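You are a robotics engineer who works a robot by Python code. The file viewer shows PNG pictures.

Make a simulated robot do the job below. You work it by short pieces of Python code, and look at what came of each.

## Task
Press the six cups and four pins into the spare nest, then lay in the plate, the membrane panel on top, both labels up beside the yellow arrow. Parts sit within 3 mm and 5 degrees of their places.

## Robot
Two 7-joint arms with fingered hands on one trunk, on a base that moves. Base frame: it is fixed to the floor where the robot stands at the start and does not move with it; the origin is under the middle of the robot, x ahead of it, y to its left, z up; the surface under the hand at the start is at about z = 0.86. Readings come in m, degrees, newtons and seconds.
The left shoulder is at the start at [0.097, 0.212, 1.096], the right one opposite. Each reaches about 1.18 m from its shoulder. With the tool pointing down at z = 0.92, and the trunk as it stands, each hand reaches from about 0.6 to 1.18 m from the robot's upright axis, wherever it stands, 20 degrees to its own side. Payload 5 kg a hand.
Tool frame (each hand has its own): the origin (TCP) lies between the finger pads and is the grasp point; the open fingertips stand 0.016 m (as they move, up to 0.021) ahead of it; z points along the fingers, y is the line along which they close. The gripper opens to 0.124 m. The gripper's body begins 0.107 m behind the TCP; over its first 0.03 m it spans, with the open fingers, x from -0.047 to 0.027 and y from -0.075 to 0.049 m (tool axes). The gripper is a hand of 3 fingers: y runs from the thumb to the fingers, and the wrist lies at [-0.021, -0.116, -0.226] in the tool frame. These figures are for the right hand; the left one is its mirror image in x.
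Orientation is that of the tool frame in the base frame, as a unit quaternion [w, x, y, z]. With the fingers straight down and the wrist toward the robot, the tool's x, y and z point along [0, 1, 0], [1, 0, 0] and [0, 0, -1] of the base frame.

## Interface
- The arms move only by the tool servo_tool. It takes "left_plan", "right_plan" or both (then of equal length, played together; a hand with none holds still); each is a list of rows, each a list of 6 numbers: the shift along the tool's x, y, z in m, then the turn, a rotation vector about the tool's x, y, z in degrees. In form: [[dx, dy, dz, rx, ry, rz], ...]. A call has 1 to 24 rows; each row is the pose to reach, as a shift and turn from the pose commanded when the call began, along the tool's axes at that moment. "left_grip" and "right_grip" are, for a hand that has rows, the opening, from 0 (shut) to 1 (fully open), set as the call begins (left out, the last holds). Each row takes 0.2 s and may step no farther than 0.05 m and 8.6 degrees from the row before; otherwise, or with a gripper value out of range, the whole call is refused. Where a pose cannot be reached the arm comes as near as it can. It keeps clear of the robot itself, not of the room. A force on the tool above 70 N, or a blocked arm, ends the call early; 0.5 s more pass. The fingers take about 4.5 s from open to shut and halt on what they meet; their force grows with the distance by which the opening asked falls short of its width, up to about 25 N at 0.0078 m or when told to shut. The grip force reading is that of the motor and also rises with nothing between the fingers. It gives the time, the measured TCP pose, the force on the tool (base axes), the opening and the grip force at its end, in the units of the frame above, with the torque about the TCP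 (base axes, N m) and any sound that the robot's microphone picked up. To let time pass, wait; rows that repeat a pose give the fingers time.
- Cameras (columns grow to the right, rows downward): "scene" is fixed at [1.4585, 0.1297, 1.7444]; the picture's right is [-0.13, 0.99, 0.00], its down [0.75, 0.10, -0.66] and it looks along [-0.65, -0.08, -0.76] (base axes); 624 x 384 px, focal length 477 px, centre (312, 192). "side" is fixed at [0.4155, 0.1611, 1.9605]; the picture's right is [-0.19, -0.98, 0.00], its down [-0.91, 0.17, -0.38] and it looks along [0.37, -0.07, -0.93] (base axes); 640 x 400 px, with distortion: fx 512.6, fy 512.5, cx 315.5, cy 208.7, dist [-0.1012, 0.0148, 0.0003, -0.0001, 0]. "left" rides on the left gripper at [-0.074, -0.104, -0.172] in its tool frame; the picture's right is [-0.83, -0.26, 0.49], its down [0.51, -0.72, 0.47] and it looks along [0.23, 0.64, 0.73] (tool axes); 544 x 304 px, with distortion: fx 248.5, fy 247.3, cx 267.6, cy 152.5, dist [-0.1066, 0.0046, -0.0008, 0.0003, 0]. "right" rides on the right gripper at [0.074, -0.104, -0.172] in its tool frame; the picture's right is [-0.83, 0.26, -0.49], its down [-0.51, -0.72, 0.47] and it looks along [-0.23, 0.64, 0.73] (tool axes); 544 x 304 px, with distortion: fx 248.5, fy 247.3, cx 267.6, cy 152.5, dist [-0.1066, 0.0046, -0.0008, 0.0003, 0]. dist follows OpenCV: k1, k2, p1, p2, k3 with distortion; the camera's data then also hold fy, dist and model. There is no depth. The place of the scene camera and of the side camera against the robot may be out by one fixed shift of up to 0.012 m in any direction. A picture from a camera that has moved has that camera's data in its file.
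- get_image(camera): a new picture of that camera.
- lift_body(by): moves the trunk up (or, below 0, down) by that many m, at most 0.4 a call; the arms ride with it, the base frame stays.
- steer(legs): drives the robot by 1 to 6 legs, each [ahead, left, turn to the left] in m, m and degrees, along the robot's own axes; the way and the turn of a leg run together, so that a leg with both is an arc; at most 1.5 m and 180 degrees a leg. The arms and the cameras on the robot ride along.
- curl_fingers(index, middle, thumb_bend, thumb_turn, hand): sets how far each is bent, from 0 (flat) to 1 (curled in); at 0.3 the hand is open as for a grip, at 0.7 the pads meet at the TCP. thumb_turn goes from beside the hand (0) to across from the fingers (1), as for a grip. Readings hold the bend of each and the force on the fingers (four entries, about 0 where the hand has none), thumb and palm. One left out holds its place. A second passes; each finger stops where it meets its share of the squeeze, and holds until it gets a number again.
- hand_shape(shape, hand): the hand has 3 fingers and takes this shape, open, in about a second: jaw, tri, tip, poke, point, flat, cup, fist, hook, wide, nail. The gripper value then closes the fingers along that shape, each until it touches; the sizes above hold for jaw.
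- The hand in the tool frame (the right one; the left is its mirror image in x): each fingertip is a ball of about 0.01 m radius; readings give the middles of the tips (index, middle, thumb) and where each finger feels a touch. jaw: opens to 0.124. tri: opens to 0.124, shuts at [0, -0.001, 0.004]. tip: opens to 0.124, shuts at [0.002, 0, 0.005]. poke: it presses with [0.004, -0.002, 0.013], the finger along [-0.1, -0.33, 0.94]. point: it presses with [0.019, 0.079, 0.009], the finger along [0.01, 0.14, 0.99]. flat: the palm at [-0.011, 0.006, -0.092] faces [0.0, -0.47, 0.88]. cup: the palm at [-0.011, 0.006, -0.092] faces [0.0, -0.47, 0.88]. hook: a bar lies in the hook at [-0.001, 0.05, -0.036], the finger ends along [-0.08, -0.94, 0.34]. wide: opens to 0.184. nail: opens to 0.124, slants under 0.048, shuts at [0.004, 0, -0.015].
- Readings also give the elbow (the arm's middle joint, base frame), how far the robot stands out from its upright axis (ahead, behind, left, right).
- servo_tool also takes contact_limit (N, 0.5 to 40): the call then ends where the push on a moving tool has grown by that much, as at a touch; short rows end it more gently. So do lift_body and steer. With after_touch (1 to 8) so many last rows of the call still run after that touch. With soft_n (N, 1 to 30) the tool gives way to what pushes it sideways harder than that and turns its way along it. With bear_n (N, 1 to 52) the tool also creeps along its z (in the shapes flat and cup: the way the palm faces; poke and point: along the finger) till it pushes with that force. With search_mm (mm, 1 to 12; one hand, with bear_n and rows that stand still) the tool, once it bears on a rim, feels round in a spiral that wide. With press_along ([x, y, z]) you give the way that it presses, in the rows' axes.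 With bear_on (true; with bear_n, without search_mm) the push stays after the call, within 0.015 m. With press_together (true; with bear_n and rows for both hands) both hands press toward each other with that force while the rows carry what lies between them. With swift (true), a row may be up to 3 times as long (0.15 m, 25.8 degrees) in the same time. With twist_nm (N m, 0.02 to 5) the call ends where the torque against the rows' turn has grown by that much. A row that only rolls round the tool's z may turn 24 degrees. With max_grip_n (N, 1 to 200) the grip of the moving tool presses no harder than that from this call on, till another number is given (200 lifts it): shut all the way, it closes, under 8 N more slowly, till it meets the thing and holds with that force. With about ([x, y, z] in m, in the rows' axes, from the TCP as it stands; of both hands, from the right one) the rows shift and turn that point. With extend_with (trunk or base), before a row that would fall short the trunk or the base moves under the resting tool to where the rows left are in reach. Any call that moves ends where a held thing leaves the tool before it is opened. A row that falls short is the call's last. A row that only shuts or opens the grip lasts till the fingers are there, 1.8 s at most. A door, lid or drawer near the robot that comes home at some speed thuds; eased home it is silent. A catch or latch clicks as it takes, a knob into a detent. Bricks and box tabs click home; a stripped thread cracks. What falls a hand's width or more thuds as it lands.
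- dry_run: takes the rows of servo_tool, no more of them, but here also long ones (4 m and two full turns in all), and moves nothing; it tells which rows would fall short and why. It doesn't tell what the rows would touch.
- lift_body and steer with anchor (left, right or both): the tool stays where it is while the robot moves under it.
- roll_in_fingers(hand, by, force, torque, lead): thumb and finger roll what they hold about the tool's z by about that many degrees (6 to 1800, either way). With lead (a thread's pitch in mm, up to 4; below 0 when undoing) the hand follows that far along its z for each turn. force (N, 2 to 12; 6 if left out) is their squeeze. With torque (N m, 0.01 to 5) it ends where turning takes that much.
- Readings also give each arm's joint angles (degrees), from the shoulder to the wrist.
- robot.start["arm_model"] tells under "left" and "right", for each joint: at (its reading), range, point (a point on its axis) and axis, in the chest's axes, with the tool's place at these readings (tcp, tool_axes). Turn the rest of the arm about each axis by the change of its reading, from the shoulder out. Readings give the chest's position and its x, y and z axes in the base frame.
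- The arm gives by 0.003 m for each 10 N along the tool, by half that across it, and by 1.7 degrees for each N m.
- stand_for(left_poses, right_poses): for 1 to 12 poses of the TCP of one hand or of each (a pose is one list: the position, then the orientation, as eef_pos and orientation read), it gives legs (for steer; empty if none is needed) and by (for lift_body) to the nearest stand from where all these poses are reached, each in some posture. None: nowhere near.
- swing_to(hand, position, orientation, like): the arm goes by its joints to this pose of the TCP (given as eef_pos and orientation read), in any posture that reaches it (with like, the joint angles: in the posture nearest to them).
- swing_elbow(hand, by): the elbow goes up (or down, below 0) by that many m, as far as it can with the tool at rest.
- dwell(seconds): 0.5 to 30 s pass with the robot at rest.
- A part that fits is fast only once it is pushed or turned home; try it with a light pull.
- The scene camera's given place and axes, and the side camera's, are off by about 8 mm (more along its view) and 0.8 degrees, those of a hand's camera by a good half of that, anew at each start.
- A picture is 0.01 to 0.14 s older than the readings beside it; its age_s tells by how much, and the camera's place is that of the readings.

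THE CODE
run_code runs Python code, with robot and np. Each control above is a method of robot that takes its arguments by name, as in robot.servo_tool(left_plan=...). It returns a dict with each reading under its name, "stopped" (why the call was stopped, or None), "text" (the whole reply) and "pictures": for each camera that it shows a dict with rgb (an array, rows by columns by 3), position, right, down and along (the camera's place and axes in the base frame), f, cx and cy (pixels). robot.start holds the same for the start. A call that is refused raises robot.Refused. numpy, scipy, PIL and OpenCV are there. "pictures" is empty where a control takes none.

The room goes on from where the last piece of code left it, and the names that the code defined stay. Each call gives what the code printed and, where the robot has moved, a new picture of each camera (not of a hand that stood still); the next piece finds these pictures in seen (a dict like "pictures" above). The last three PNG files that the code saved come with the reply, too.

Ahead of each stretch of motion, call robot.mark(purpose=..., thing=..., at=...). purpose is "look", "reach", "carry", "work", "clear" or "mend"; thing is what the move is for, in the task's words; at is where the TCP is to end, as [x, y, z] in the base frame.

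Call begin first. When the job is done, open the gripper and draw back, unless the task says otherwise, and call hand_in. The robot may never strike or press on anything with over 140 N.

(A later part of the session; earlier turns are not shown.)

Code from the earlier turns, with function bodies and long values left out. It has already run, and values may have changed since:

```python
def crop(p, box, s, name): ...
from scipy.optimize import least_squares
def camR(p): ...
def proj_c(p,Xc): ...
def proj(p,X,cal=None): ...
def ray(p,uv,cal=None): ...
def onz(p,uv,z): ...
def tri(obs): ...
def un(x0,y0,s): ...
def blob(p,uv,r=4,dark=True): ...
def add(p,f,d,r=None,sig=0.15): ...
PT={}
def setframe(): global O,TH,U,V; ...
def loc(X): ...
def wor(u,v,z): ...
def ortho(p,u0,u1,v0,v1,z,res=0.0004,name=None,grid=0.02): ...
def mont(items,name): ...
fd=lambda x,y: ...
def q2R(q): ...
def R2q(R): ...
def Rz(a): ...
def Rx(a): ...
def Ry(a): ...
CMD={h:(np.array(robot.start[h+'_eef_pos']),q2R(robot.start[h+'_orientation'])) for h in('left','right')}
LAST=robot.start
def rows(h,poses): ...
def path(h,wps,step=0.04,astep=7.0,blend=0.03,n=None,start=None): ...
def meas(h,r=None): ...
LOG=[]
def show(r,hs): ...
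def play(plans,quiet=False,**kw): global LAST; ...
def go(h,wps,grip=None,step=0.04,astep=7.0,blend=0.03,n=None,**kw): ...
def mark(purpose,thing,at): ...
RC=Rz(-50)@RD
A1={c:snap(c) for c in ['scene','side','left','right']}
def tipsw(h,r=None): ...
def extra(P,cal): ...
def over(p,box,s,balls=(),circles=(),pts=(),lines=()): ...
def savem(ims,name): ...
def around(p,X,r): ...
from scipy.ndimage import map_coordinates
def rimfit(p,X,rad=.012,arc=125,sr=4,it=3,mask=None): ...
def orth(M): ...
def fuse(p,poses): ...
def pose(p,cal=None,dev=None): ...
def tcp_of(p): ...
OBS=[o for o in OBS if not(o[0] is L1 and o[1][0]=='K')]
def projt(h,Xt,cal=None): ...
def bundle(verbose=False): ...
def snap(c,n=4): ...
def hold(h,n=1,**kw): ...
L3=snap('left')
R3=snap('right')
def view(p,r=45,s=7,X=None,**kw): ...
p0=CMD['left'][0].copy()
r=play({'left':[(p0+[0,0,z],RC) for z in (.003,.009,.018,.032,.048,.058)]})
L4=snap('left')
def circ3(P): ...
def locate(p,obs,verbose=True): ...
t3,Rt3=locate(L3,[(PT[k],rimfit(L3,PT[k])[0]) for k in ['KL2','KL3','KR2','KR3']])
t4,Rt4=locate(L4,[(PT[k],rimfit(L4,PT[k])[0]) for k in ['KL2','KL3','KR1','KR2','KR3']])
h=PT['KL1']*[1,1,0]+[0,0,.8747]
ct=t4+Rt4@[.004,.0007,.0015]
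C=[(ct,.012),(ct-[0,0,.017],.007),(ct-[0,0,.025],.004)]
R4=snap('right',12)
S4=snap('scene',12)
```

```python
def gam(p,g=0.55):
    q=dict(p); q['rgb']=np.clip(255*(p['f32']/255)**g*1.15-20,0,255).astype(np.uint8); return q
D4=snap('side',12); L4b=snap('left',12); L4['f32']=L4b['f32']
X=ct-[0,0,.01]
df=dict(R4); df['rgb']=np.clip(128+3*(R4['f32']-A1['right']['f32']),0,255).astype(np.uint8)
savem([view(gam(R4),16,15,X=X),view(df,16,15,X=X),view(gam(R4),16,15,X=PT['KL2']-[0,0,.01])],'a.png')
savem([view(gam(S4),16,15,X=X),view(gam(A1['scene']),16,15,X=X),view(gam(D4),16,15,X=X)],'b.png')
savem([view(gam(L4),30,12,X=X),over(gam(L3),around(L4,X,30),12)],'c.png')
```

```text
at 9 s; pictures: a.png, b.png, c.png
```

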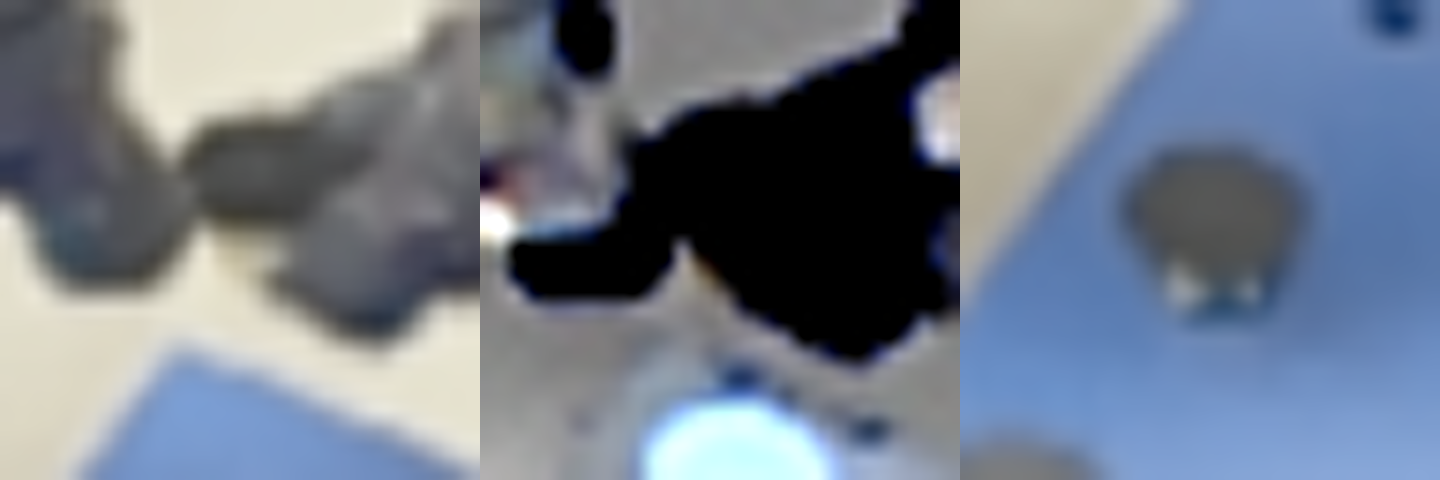

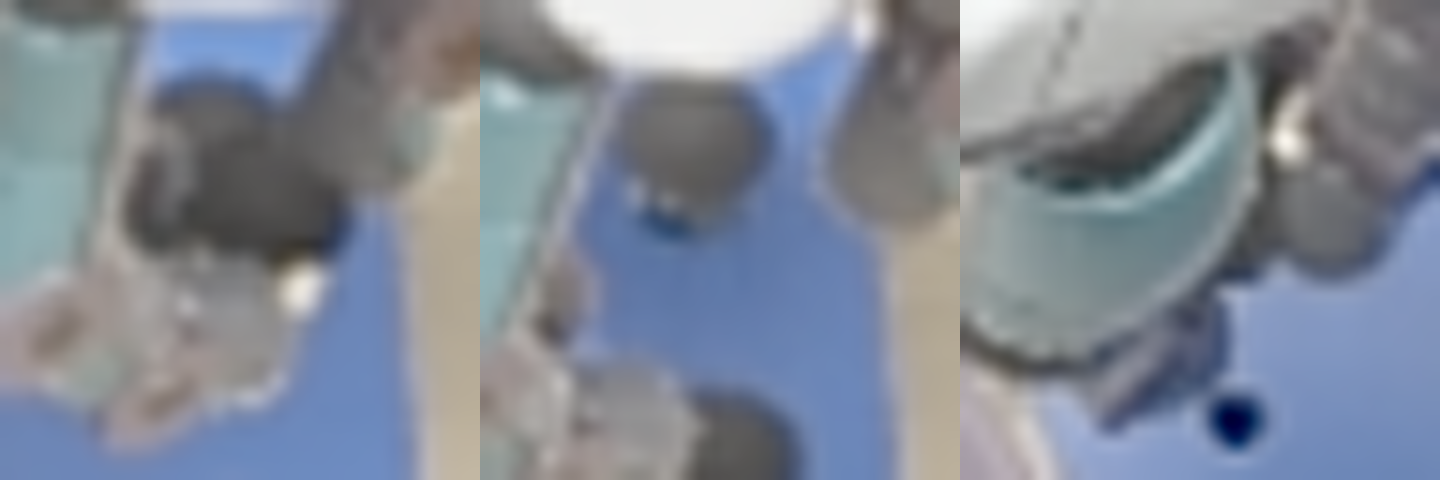

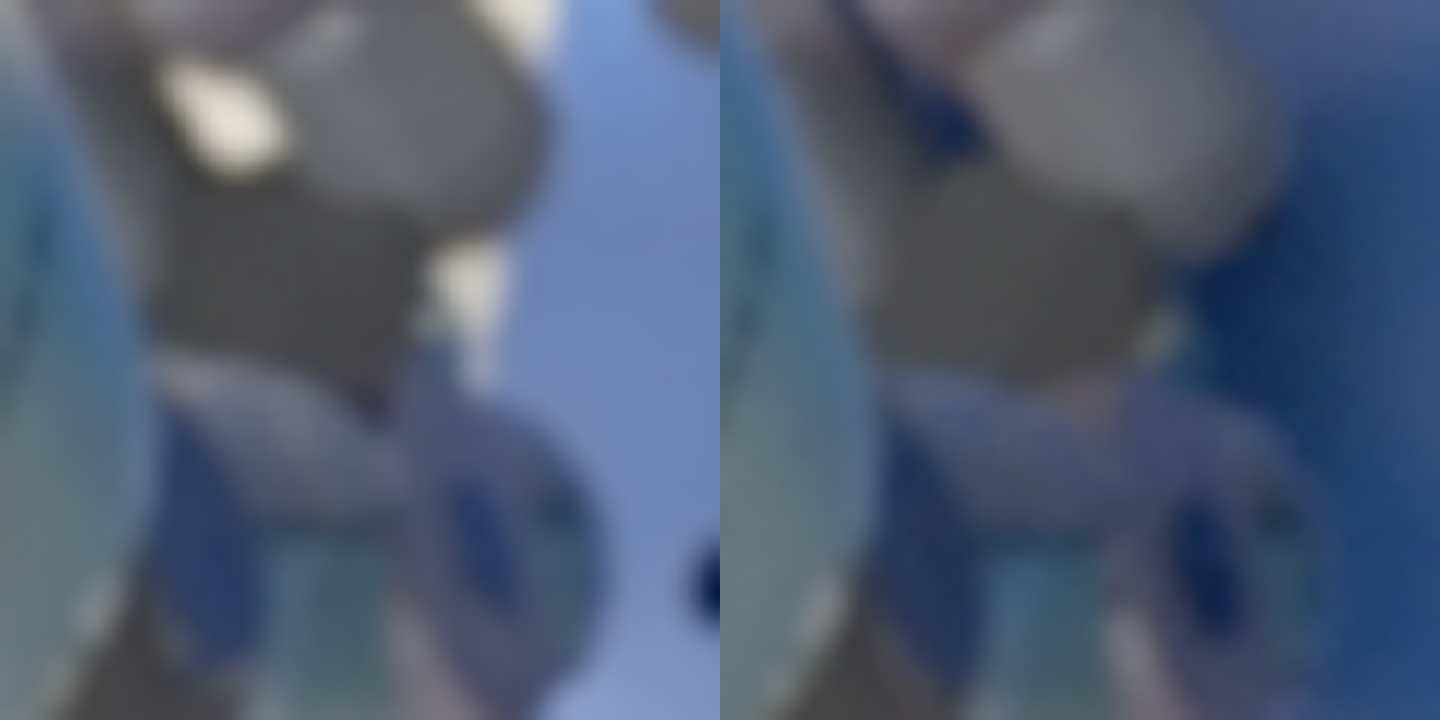

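```python
off=np.array([.005,.0018,.0015])
tg=PT['CF1']+[0,0,.017+.025]-RC@off
p0=CMD['left'][0]
r=go('left',[(p0+[0,.02,.03],RC),(np.r_[tg[:2]+[0,-.01],0.98],RC),(tg,RC)],step=0.03,blend=0.04)
print(r['left_elbow'])
def holeobs(p,names):
    out=[]
    for k in names:
        c=proj(p,PT[k])[0]
        if not(12<c[0]<532 and 12<c[1]<292): continue
        rad=np.abs(proj(p,PT[k]+(.0075 if k[0]!='S' else .018)*np.array([[np.cos(a),np.sin(a),0] for a in np.arange(0,6.28,.3)]))-c); rad=np.linalg.norm(rad,axis=1).max()+3
        if not(rad+2<c[0]<542-rad and rad+2<c[1]<302-rad): continue
        a=np.arange(0,6.28,.2); ring=map_coordinates(p['f32'].mean(2),[c[1]+(rad+2)*np.sin(a),c[0]+(rad+2)*np.cos(a)],order=1)
        if ring.min()<0.72*ring.max() or ring.mean()<100: continue
        uv=blob(p,c,rad)
        if np.linalg.norm(uv-c)<6: out.append((k,uv))
    return out
NEST=['CF1','CF2','CF3','CN1','CN2','CN3','PRf','PRn','PNr','PNl']+['SF%d'%i for i in range(1,6)]+['SN%d'%i for i in range(1,5)]
L5=snap('left'); S5=snap('scene',8); R5=snap('right',8)
ob=holeobs(L5,NEST); print([(k,uv-proj(L5,PT[k])[0]) for k,uv in ob])
t,R=locate(L5,[(PT[k],uv) for k,uv in ob])
savem([over(L5,(200,60,544,304),4,circles=[(PT[k],.0065) for k in NEST])],'a.png')
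ct=t+R@off;C=[(ct,.012),(ct-[0,0,.017],.007),(ct-[0,0,.025],.004)]
savem([view(gam(S5),22,15,X=ct-[0,0,.01],circles=C),view(gam(L5),30,11,X=ct-[0,0,.01],circles=C)],'b.png')
```

```text
t=11.3 left pos[0.8843 0.3214 0.9431] err[-1.6487  0.6304  0.1489] rot[ 0.11  0.04 -0.01] F[-0.1, -0.1, 0.2] T[-0.04, 0.02, 0.02] w=0.0128 gf=10.4 ff=[5.1, 6.7, 0.1, 0.1, 9.2, 0.1] stop=None
    {'left_touch': [[-0.0028, 0.0093, 0.0017], [0.012, 0.0095, 0.0023], [0.002, -0.0094, 0.0011]], "left joints allow a turn about the tool's z of": [80.0, -210.0]}
[0.4317, 0.5396, 1.0025]
[('CN1', array([1.2422, 0.0388])), ('PRf', array([ 0.6002, -0.3346])), ('PRn', array([ 0.7664, -0.1311])), ('SF3', array([1.0368, 0.4883]))]
located [0.8856 0.3211 0.9437] minus cmd [-0.366   0.362   0.7736] minus read [ 1.2827 -0.2685  0.6247] res px [0.18 0.38 0.15 0.15]
at 11 s; pictures: scene, left, side, a.png, b.png
```

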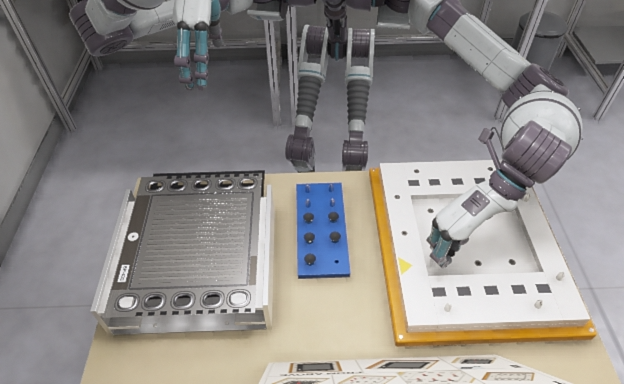

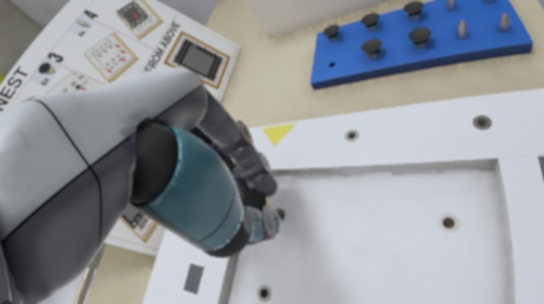

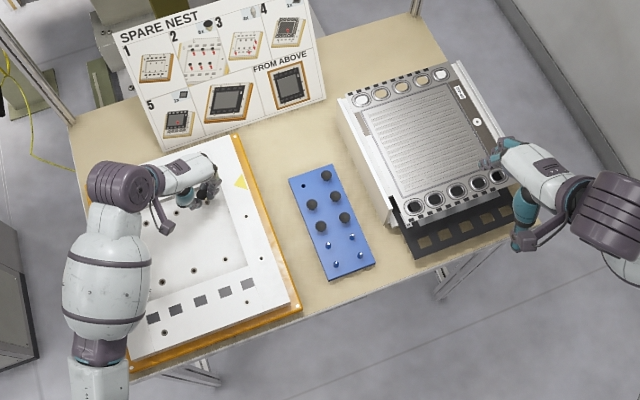

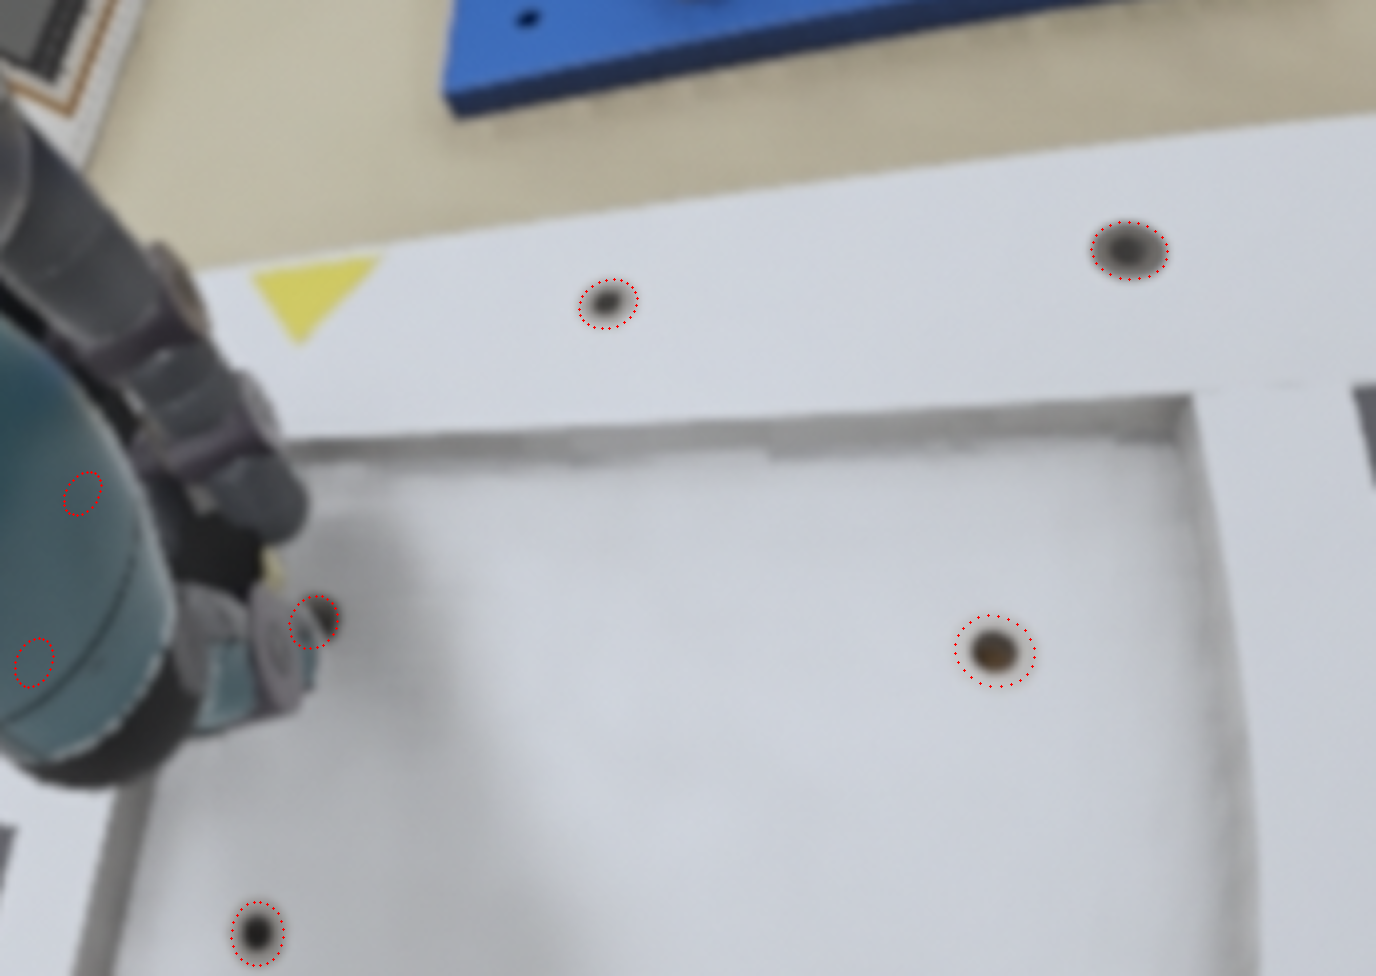

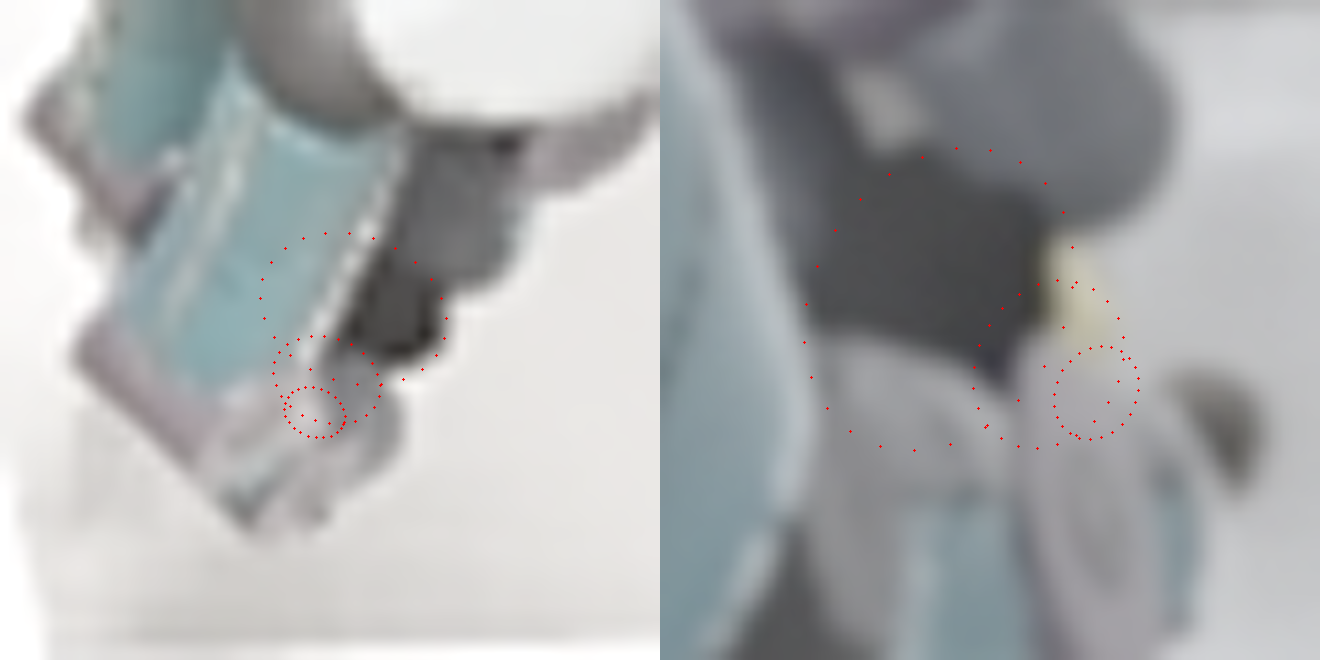

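```python
for k,uv in ob: OBS.append((L5,k,uv,.3))
OBS.append((L5,'CF2',un(200,60,4)(258,933),.4)); OBS.append((L5,'Tfl',un(200,60,4)(443,95),.6))
bundle()
t,R=tcp_of(L5); dv=t-L5['cmd'][0]; print('dev',dv*1000)
seat=PT['CF1']+[0,0,.017]-RC@off-dv
mark('work','first cup',seat)
r=play({'left':[(seat+[0,0,z],RC) for z in (.02,.015,.011,.008,.005,.003,.001,-.001,-.002)]},contact_limit=4)
print((meas('left')[0]-seat-dv)*1000, r['left_fingertips'])
```

```text
rms 0.42988023012522153
scene [0.0084 0.0002 0.0129] [-0.0274 -0.8109 -0.2034]
side [-0.0022  0.0084  0.0188] [-0.3594 -0.1957  0.3113]
left [0.0019 0.0037 0.0072] [-0.22    0.2377 -0.1376]
right [ 0.0039  0.0015 -0.0061] [-0.4117 -0.1693  0.367 ]
KL1 [0.8979 0.1037 0.8917] [-0.0001  0.0001 -0.    ] [ 0.0396 -0.29    0.8917]
KR3 [0.7995 0.0301 0.8917] [-0.0001  0.     -0.0001] [-0.07   -0.3455  0.8917]
Tfl [0.9227 0.1344 0.8745] [-0.0002  0.0001 -0.0001] [ 0.0693 -0.264   0.8745]
CF1 [0.8906 0.3226 0.8994] [-0.0004  0.     -0.0001] [ 0.07   -0.0731  0.8994]
CN3 [0.7283 0.4365 0.8994] [-0.0004 -0.0001 -0.0001] [-0.0702  0.0669  0.8994]
SF3 [0.9481 0.4068 0.915 ] [-0.0005  0.0001 -0.0001] [ 0.1412 -0.      0.915 ]
SN3 [0.6699 0.3583 0.915 ] [-0.0003 -0.0001 -0.0001] [-0.1412  0.      0.915 ]
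HN3 [ 0.7893 -0.2085  0.9534] [ 0.0001  0.0001 -0.    ] [-0.1211 -0.5789  0.9534]
Mnl [ 0.6747 -0.0964  0.8957] [ 0.0001 -0.0001 -0.0001] [-0.2147 -0.4488  0.8957]
dev [-0.6579  0.4286  0.6458]
t=13.4 left pos[0.8847 0.3208 0.9225] err[-1.5478  0.4228  7.293 ] rot[ 0.11  0.04 -0.01] F[-0.1, -0.3, -1.2] T[0.0, -0.02, 0.0] w=0.0127 gf=14.4 ff=[8.3, 11.2, 0.0, 0.0, 11.1, 0.1] stop=stopped in row 8 (left hand): the force on the tool changed by as much as was asked; the commanded pose now lies on the row's line, as far along as the tool got
    {'left_touch': [[-0.0026, 0.0086, 0.0014], [0.0121, 0.0087, 0.0027], [0.0019, -0.0085, 0.0003]], "left joints allow a turn about the tool's z of": [80.0, -210.0], 'stopped in row 8 (left hand)': "the force on the tool changed by as much as was asked; the commanded pose now lies on the row's line, as far along as the tool got"}
[-0.8899 -0.0058  4.6472] [[-0.0083, 0.0098, 0.0039], [0.0161, 0.0153, 0.0045], [0.0002, -0.0175, 0.0033]]
at 13 s; pictures: scene, left, side
```

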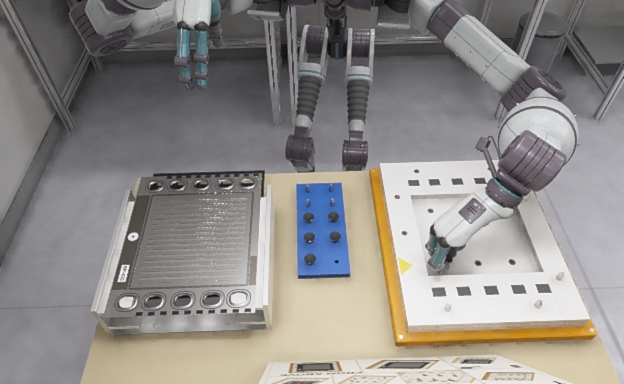

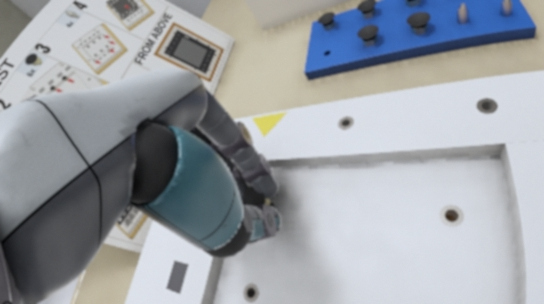

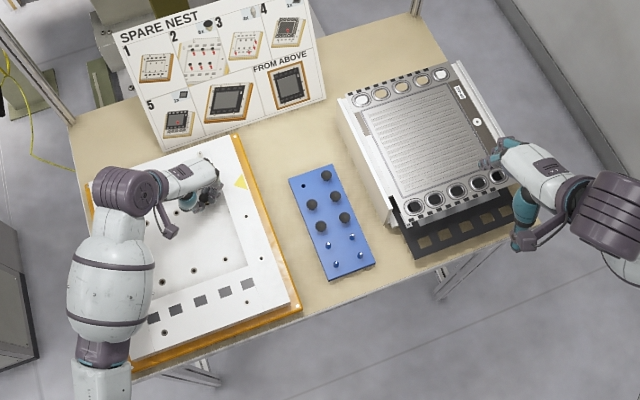

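```python
def nestloc(extra_names=(),n=4):
    p=snap('left',n); ob=holeobs(p,[k for k in NEST if k not in USED])
    t,R=locate(p,[(PT[k],uv) for k,uv in ob]) if ob else tcp_of(p)
    print('  features',[k for k,uv in ob]); return p,t,R
USED=['CF1']
L6,t,R=nestloc(); S6=snap('scene',8); D6=snap('side',8); R6=snap('right',8)
ct=t+R@off;C=[(ct,.012),(ct-[0,0,.017],.007),(PT['CF1'],.0065)]
print(R.T@(PT['CF1']-t),circ3(LAST['left_touch']))
savem([view(gam(S6),18,12,X=ct-[0,0,.01],circles=C),view(gam(L6),30,9,X=ct-[0,0,.01],circles=C),view(gam(D6),18,12,X=ct-[0,0,.01],circles=C)],'b.png')
```

```text
located [0.8854 0.3207 0.9223] minus cmd [ 0.7476 -0.0514 -0.1675] minus read [ 0.7476 -0.0514 -0.1675] res px [0.16 0.25 0.14 0.06]
  features ['CN1', 'PRf', 'PRn', 'SF3']
[0.0051 0.0019 0.023 ] (array([0.0049, 0.0014, 0.0014]), np.float64(0.01037608508211243), array([ 0.0872,  0.0868, -0.9924]))
at 13 s; pictures: b.png
```

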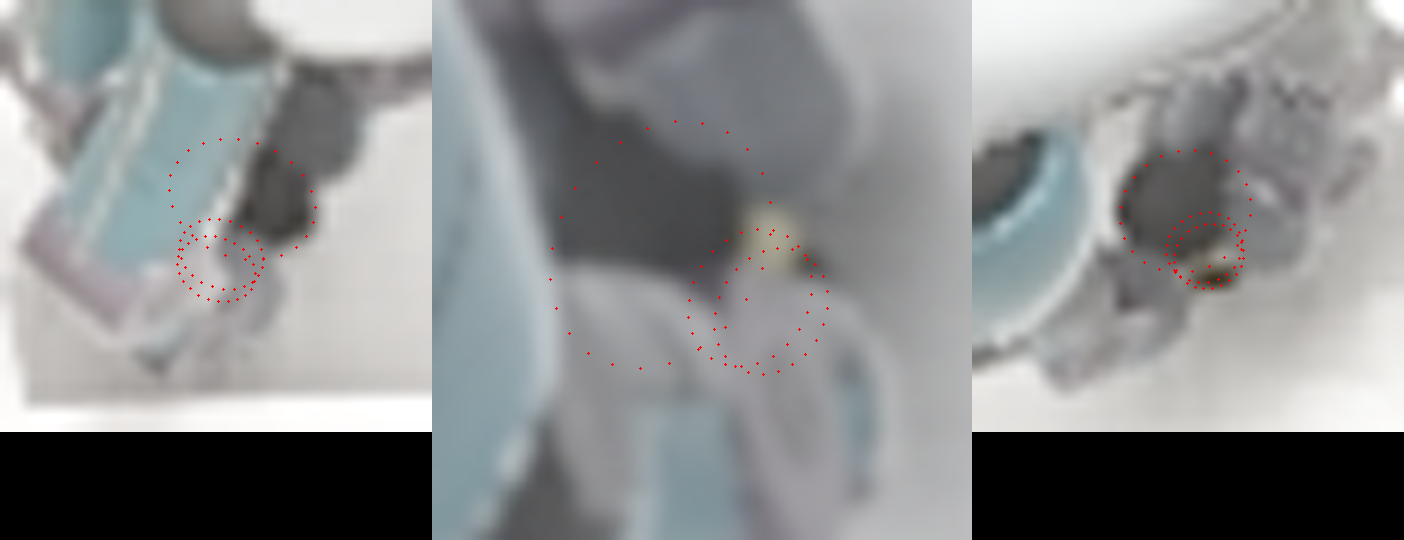

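```python
CMD['left']=(np.r_[seat[:2],t[2]-dv[2]],RC)
p0=CMD['left'][0].copy()
r=play({'left':[(p0-[0,0,z],RC) for z in (.001,.002,.0025)]})
print(r['left_fingertips'],circ3(r['left_touch']))
L6,t,R=nestloc(); D6=snap('side',8)
ct=t+R@off;C=[(ct,.012),(ct-[0,0,.017],.007),(PT['CF1'],.0065)]
print(R.T@(PT['CF1']-t))
savem([view(gam(L6),30,9,X=ct-[0,0,.01],circles=C),view(gam(D6),18,12,X=ct-[0,0,.01],circles=C)],'b.png')
```

```text
t=14.6 left pos[0.8843 0.3215 0.9221] err[-1.9478  1.1228  2.9133] rot[ 0.15 -0.07 -0.01] F[1.1, -0.3, 5.0] T[-0.02, -0.04, -0.03] w=0.0128 gf=15.1 ff=[10.3, 14.2, 0.0, 0.1, 12.3, 0.1] stop=None
    {'left_touch': [[-0.0024, 0.0078, 0.0017], [0.0118, 0.0084, 0.0033], [0.002, -0.0091, 0.0001]], "left joints allow a turn about the tool's z of": [80.0, -210.0]}
[[-0.0083, 0.0098, 0.0039], [0.0155, 0.0139, 0.0041], [0.0002, -0.0175, 0.0033]] (array([0.0051, 0.0007, 0.0016]), np.float64(0.010361545559255022), array([ 0.1061,  0.1211, -0.987 ]))
located [0.8852 0.3205 0.9214] minus cmd [-1.0426  0.1113  2.2448] minus read [ 0.9052 -1.0115 -0.6686] res px [0.14 0.23 0.17 0.11]
  features ['CN1', 'PRf', 'PRn', 'SF3']
[0.0054 0.0018 0.0221]
at 15 s; pictures: scene, side, b.png
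```

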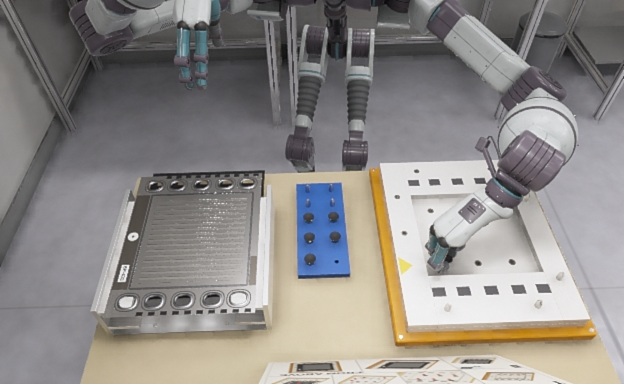

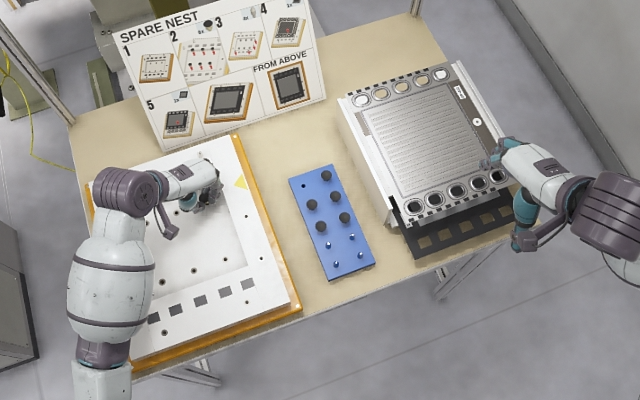

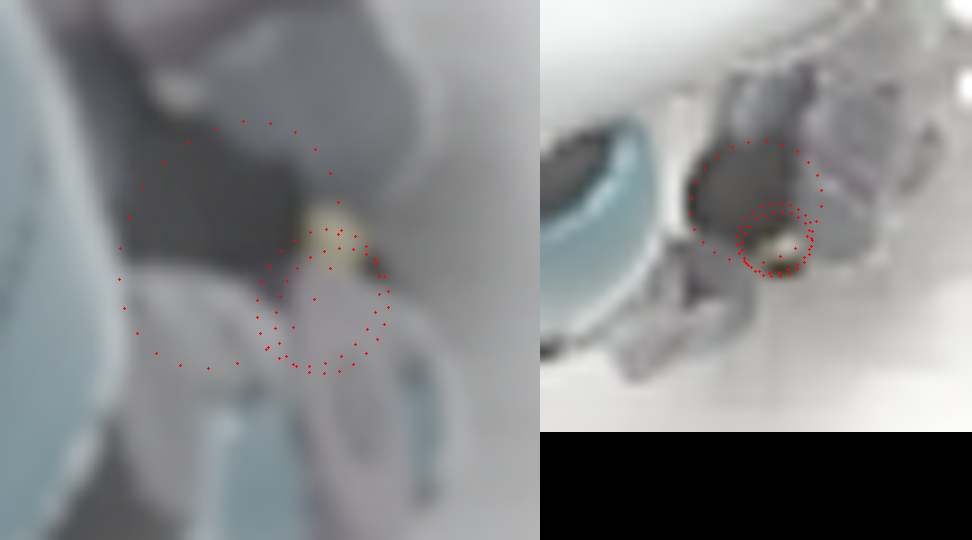

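```python
r=hold('left',3,bear_n=16,search_mm=1.5,max_grip_n=22,left_grip=0.0)
print(r['left_fingertips'])
L6,t,R=nestloc(); D6=snap('side',8)
ct=PT['CF1']+[0,0,.017];C=[(ct,.012),(PT['CF1'],.0065)]
print(R.T@(PT['CF1']-t))
savem([view(gam(L6),30,9,X=ct-[0,0,.01],circles=C),view(gam(D6),18,12,X=ct-[0,0,.01],circles=C)],'b.png')
```

```text
t=17.0 left pos[0.8875 0.3207 0.9142] err[ 1.2522  0.3228 -4.9867] rot[ 1.09  0.03 -0.23] F[1.6, 0.6, 3.6] T[-0.02, -0.11, 0.0] w=0.0078 gf=22.1 ff=[8.6, 17.2, 0.0, 0.0, 15.5, 0.0] stop=stopped in row 3 (left hand): it sank and bears again, or is held from two sides; the commanded pose is now the measured one
    {'left_mean force': [1.7, 0.46, 7.07], 'left_touch': [[-0.0034, 0.0053, -0.0018], [0.0121, 0.0092, 0.0055], [0.0022, -0.0074, -0.0001]], 'right_mean force': [0.02, 0.09, -0.19], "left joints allow a turn about the tool's z of": [80.0, -210.0], 'the left tool went since the first touch': [0.0018, -0.0008, -0.0069], 'stopped in row 3 (left hand)': 'it sank and bears again, or is held from two sides; the commanded pose is now the measured one'}
[[-0.0084, 0.0039, 0.0032], [0.0161, 0.0144, 0.0046], [-0.0012, -0.0116, 0.0023]]
located [0.8871 0.3199 0.9145] minus cmd [-0.402  -0.8382  0.2683] minus read [-0.402  -0.8382  0.2683] res px [0.18 0.16 0.22]
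  features ['CN1', 'PRf', 'PRn']
[0.0043 0.0003 0.0152]
at 17 s; pictures: scene, left, side, b.png
```

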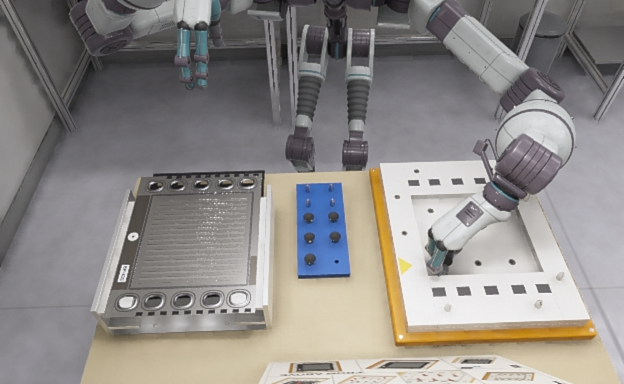

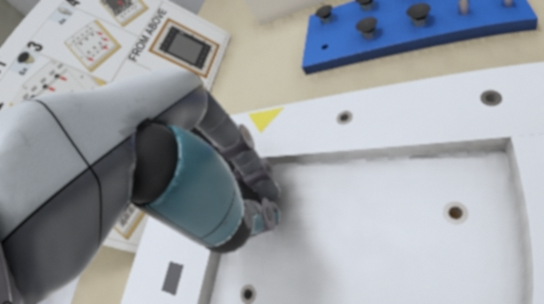

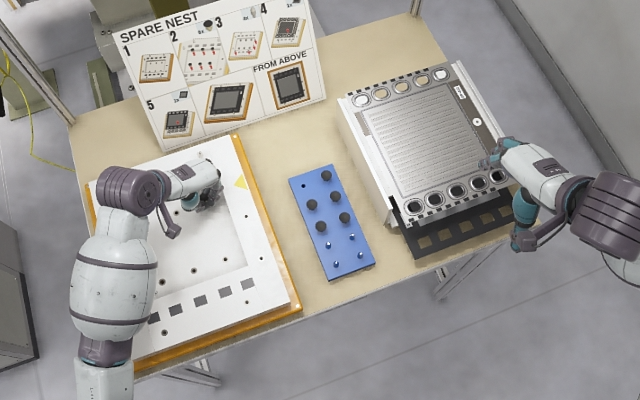

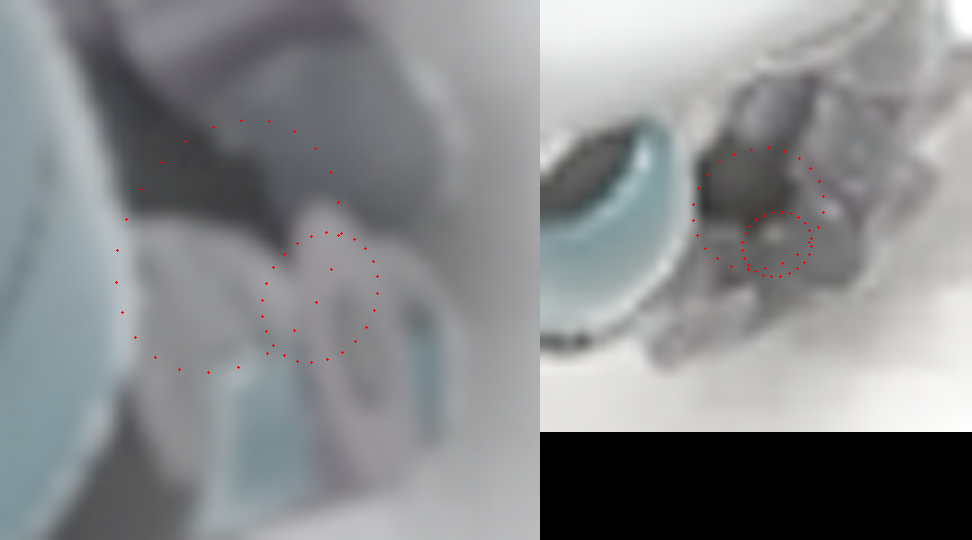

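```python
S6=snap('scene',12); R6=snap('right',12); D6=snap('side',12)
B=[(x,.0085) for x in tipsw('left')]
X=ct-[0,0,.008]
savem([view(gam(S6),18,19,X=X,circles=C),view(gam(D6),18,19,X=X,circles=C,balls=B)],'a.png')
savem([view(gam(L6,.45),35,12,X=X,circles=C,balls=B),over(R6,(0,0,100,120),6,circles=C)],'b.png')
```

```text
at 17 s; pictures: a.png, b.png
```

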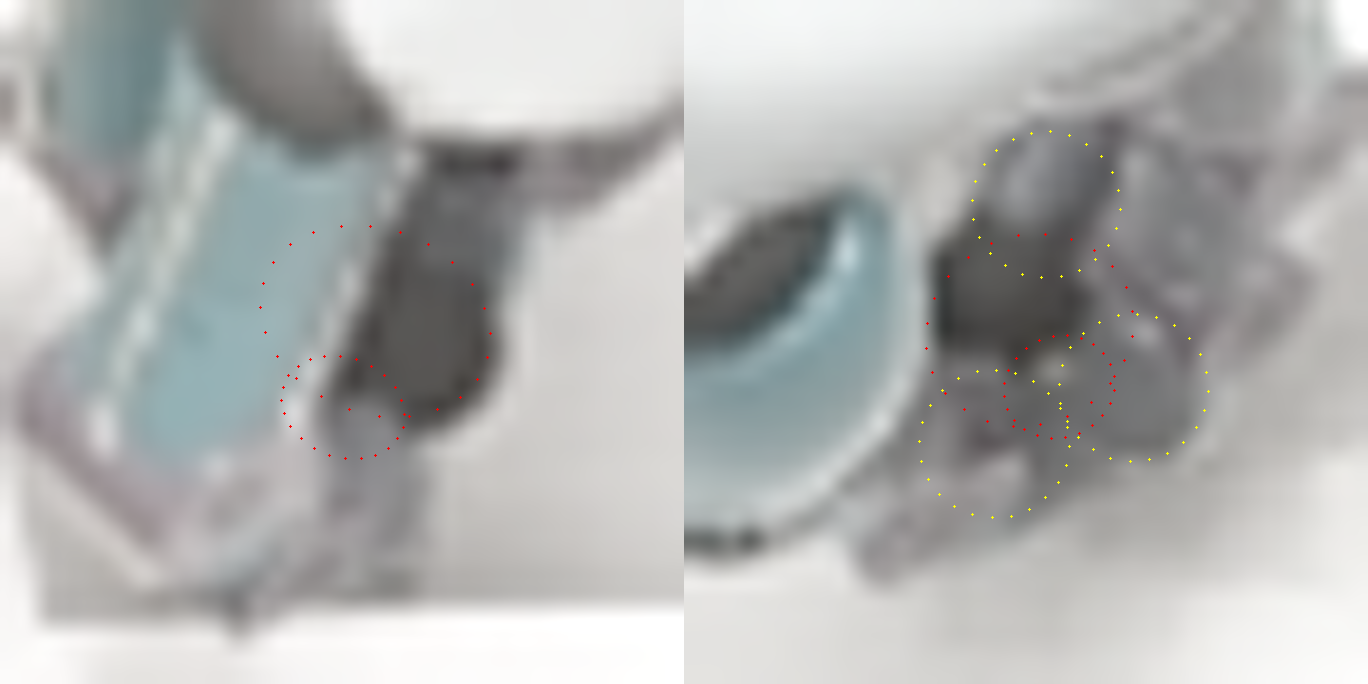

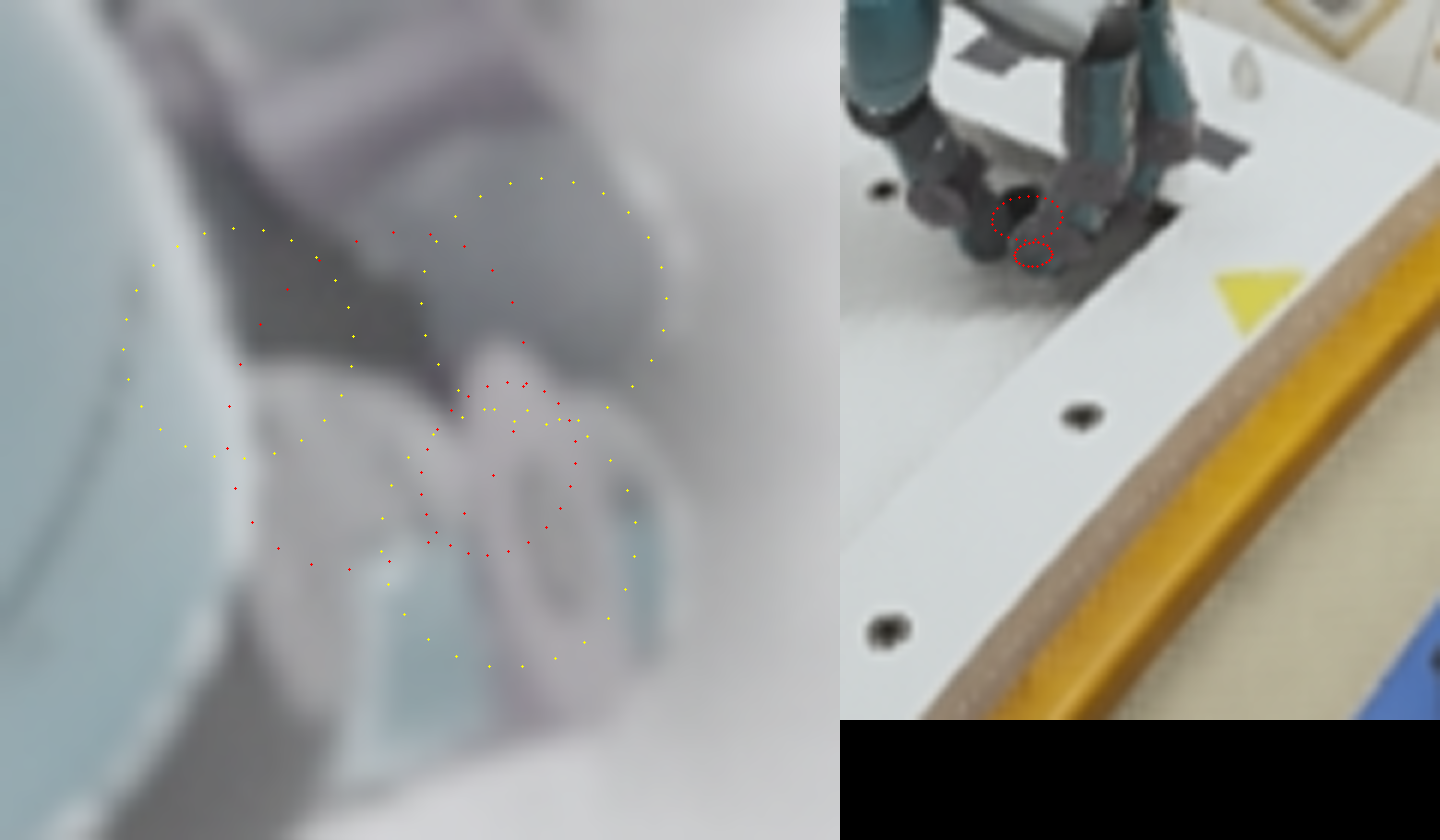

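```python
mark('mend','first cup',seat)
r=play({'left':[(seat-[0,0,.001],RC),(seat,RC),(seat,RC)]},left_grip=0.026/0.124)
print(r['left_fingertips'])
def look3(X,C=(),name='a.png',B=()):
    global Lx,Sx,Dx,Rx_
    Lx,t,R=nestloc(); Sx=snap('scene',8); Dx=snap('side',8); Rx_=snap('right',8)
    ims=[view(gam(Lx),32,8,X=X,circles=C,balls=B),view(gam(Dx),15,11,X=X,circles=C,balls=B),view(gam(Sx),15,11,X=X,circles=C,balls=B)]
    c=proj(Rx_,X)[0]
    if 5<c[0]<540 and 5<c[1]<300: ims.append(view(gam(Rx_),15,11,X=X,circles=C,balls=B))
    savem(ims,name); return t,R
t,R=look3(X,C)
```

```text
t=18.1 left pos[0.885  0.3201 0.9166] err[-1.2478 -0.2772 -0.607 ] rot[-0.04  0.11  0.13] F[-2.1, 0.6, 1.6] T[-0.01, -0.03, -0.03] w=0.0232 gf=0.0 ff=[0.1, 1.9, 0.1, 0.0, 0.1, 0.0] stop=None
    {'left_touch': [None, [0.0218, 0.0424, 0.0012], None], "left joints allow a turn about the tool's z of": [80.0, -210.0]}
[[-0.0089, 0.0152, 0.003], [0.0153, 0.0206, 0.0034], [-0.0018, -0.0217, 0.0023]]
located [0.8857 0.3203 0.9158] minus cmd [-0.5792 -0.0655 -1.3823] minus read [ 0.6686  0.2117 -0.7754] res px [0.17 0.25 0.25 0.01]
  features ['CN1', 'PRf', 'PRn', 'SF3']
at 18 s; pictures: scene, left, side, a.png
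```

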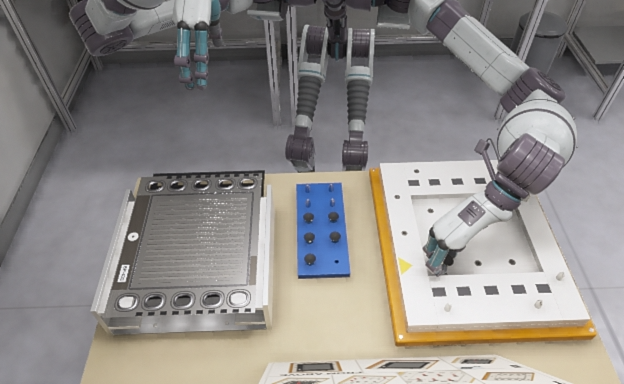

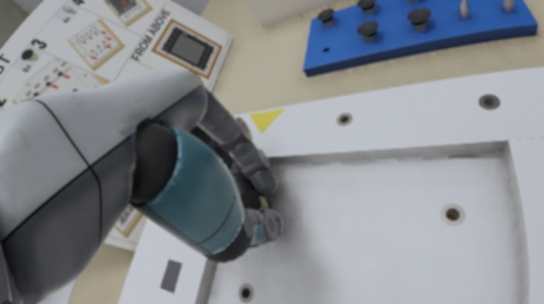

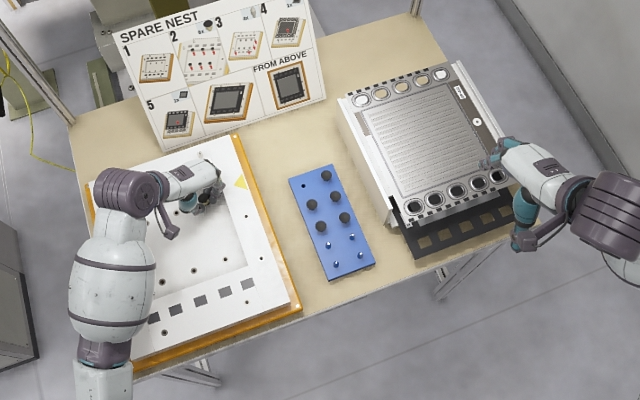

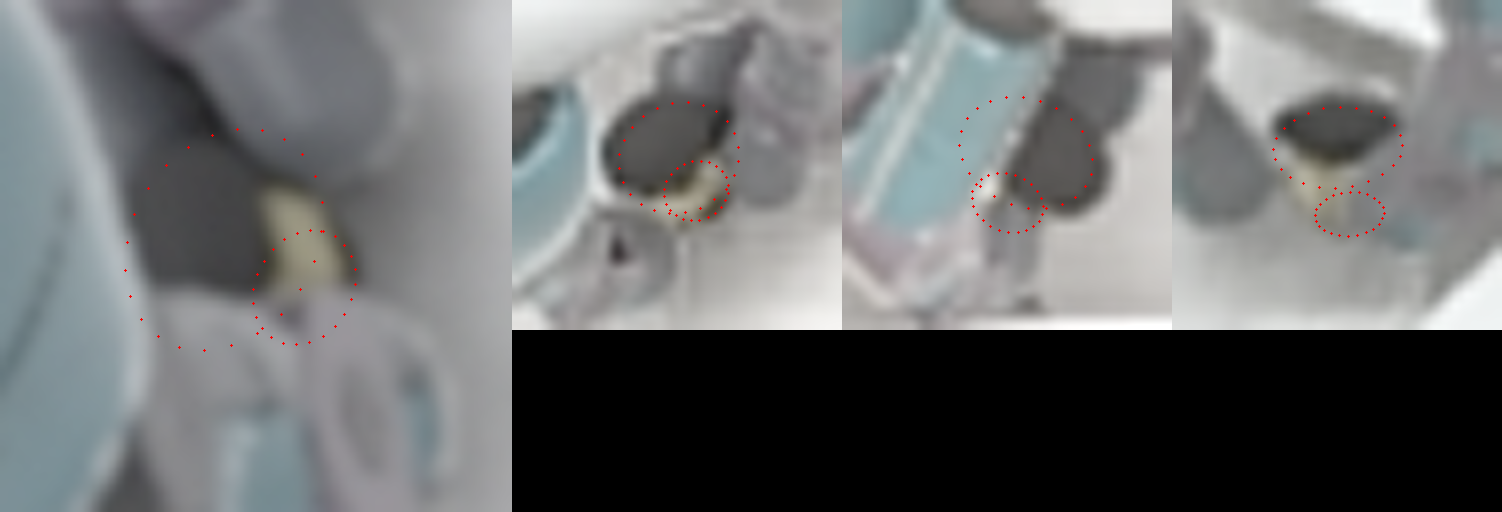

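```python
Lx=snap('left',14); locate(Lx,[(PT[k],uv) for k,uv in holeobs(Lx,[k for k in NEST if k not in USED])])
savem([over(gam(Lx,.7),(310,0,520,85),7)],'a.png')
savem([over(Lx,(20,0,160,100),6),view(gam(Lx),25,12,X=X)],'b.png')
savem([view(gam(Dx),12,20,X=X),view(gam(Sx),12,20,X=X),view(gam(Rx_),12,20,X=X)],'c.png')
for p,rr in ((Lx,25),(Dx,12),(Sx,12),(Rx_,12)): print([int(b) for b in around(p,X,rr)])
```

```text
located [0.8857 0.3203 0.9158] minus cmd [-0.5769 -0.0665 -1.3847] minus read [ 0.6709  0.2107 -0.7777] res px [0.17 0.25 0.25 0.01]
[233, 179, 283, 229]
[193, 188, 217, 212]
[432, 249, 456, 273]
[19, 26, 43, 50]
at 18 s; pictures: a.png, b.png, c.png
```

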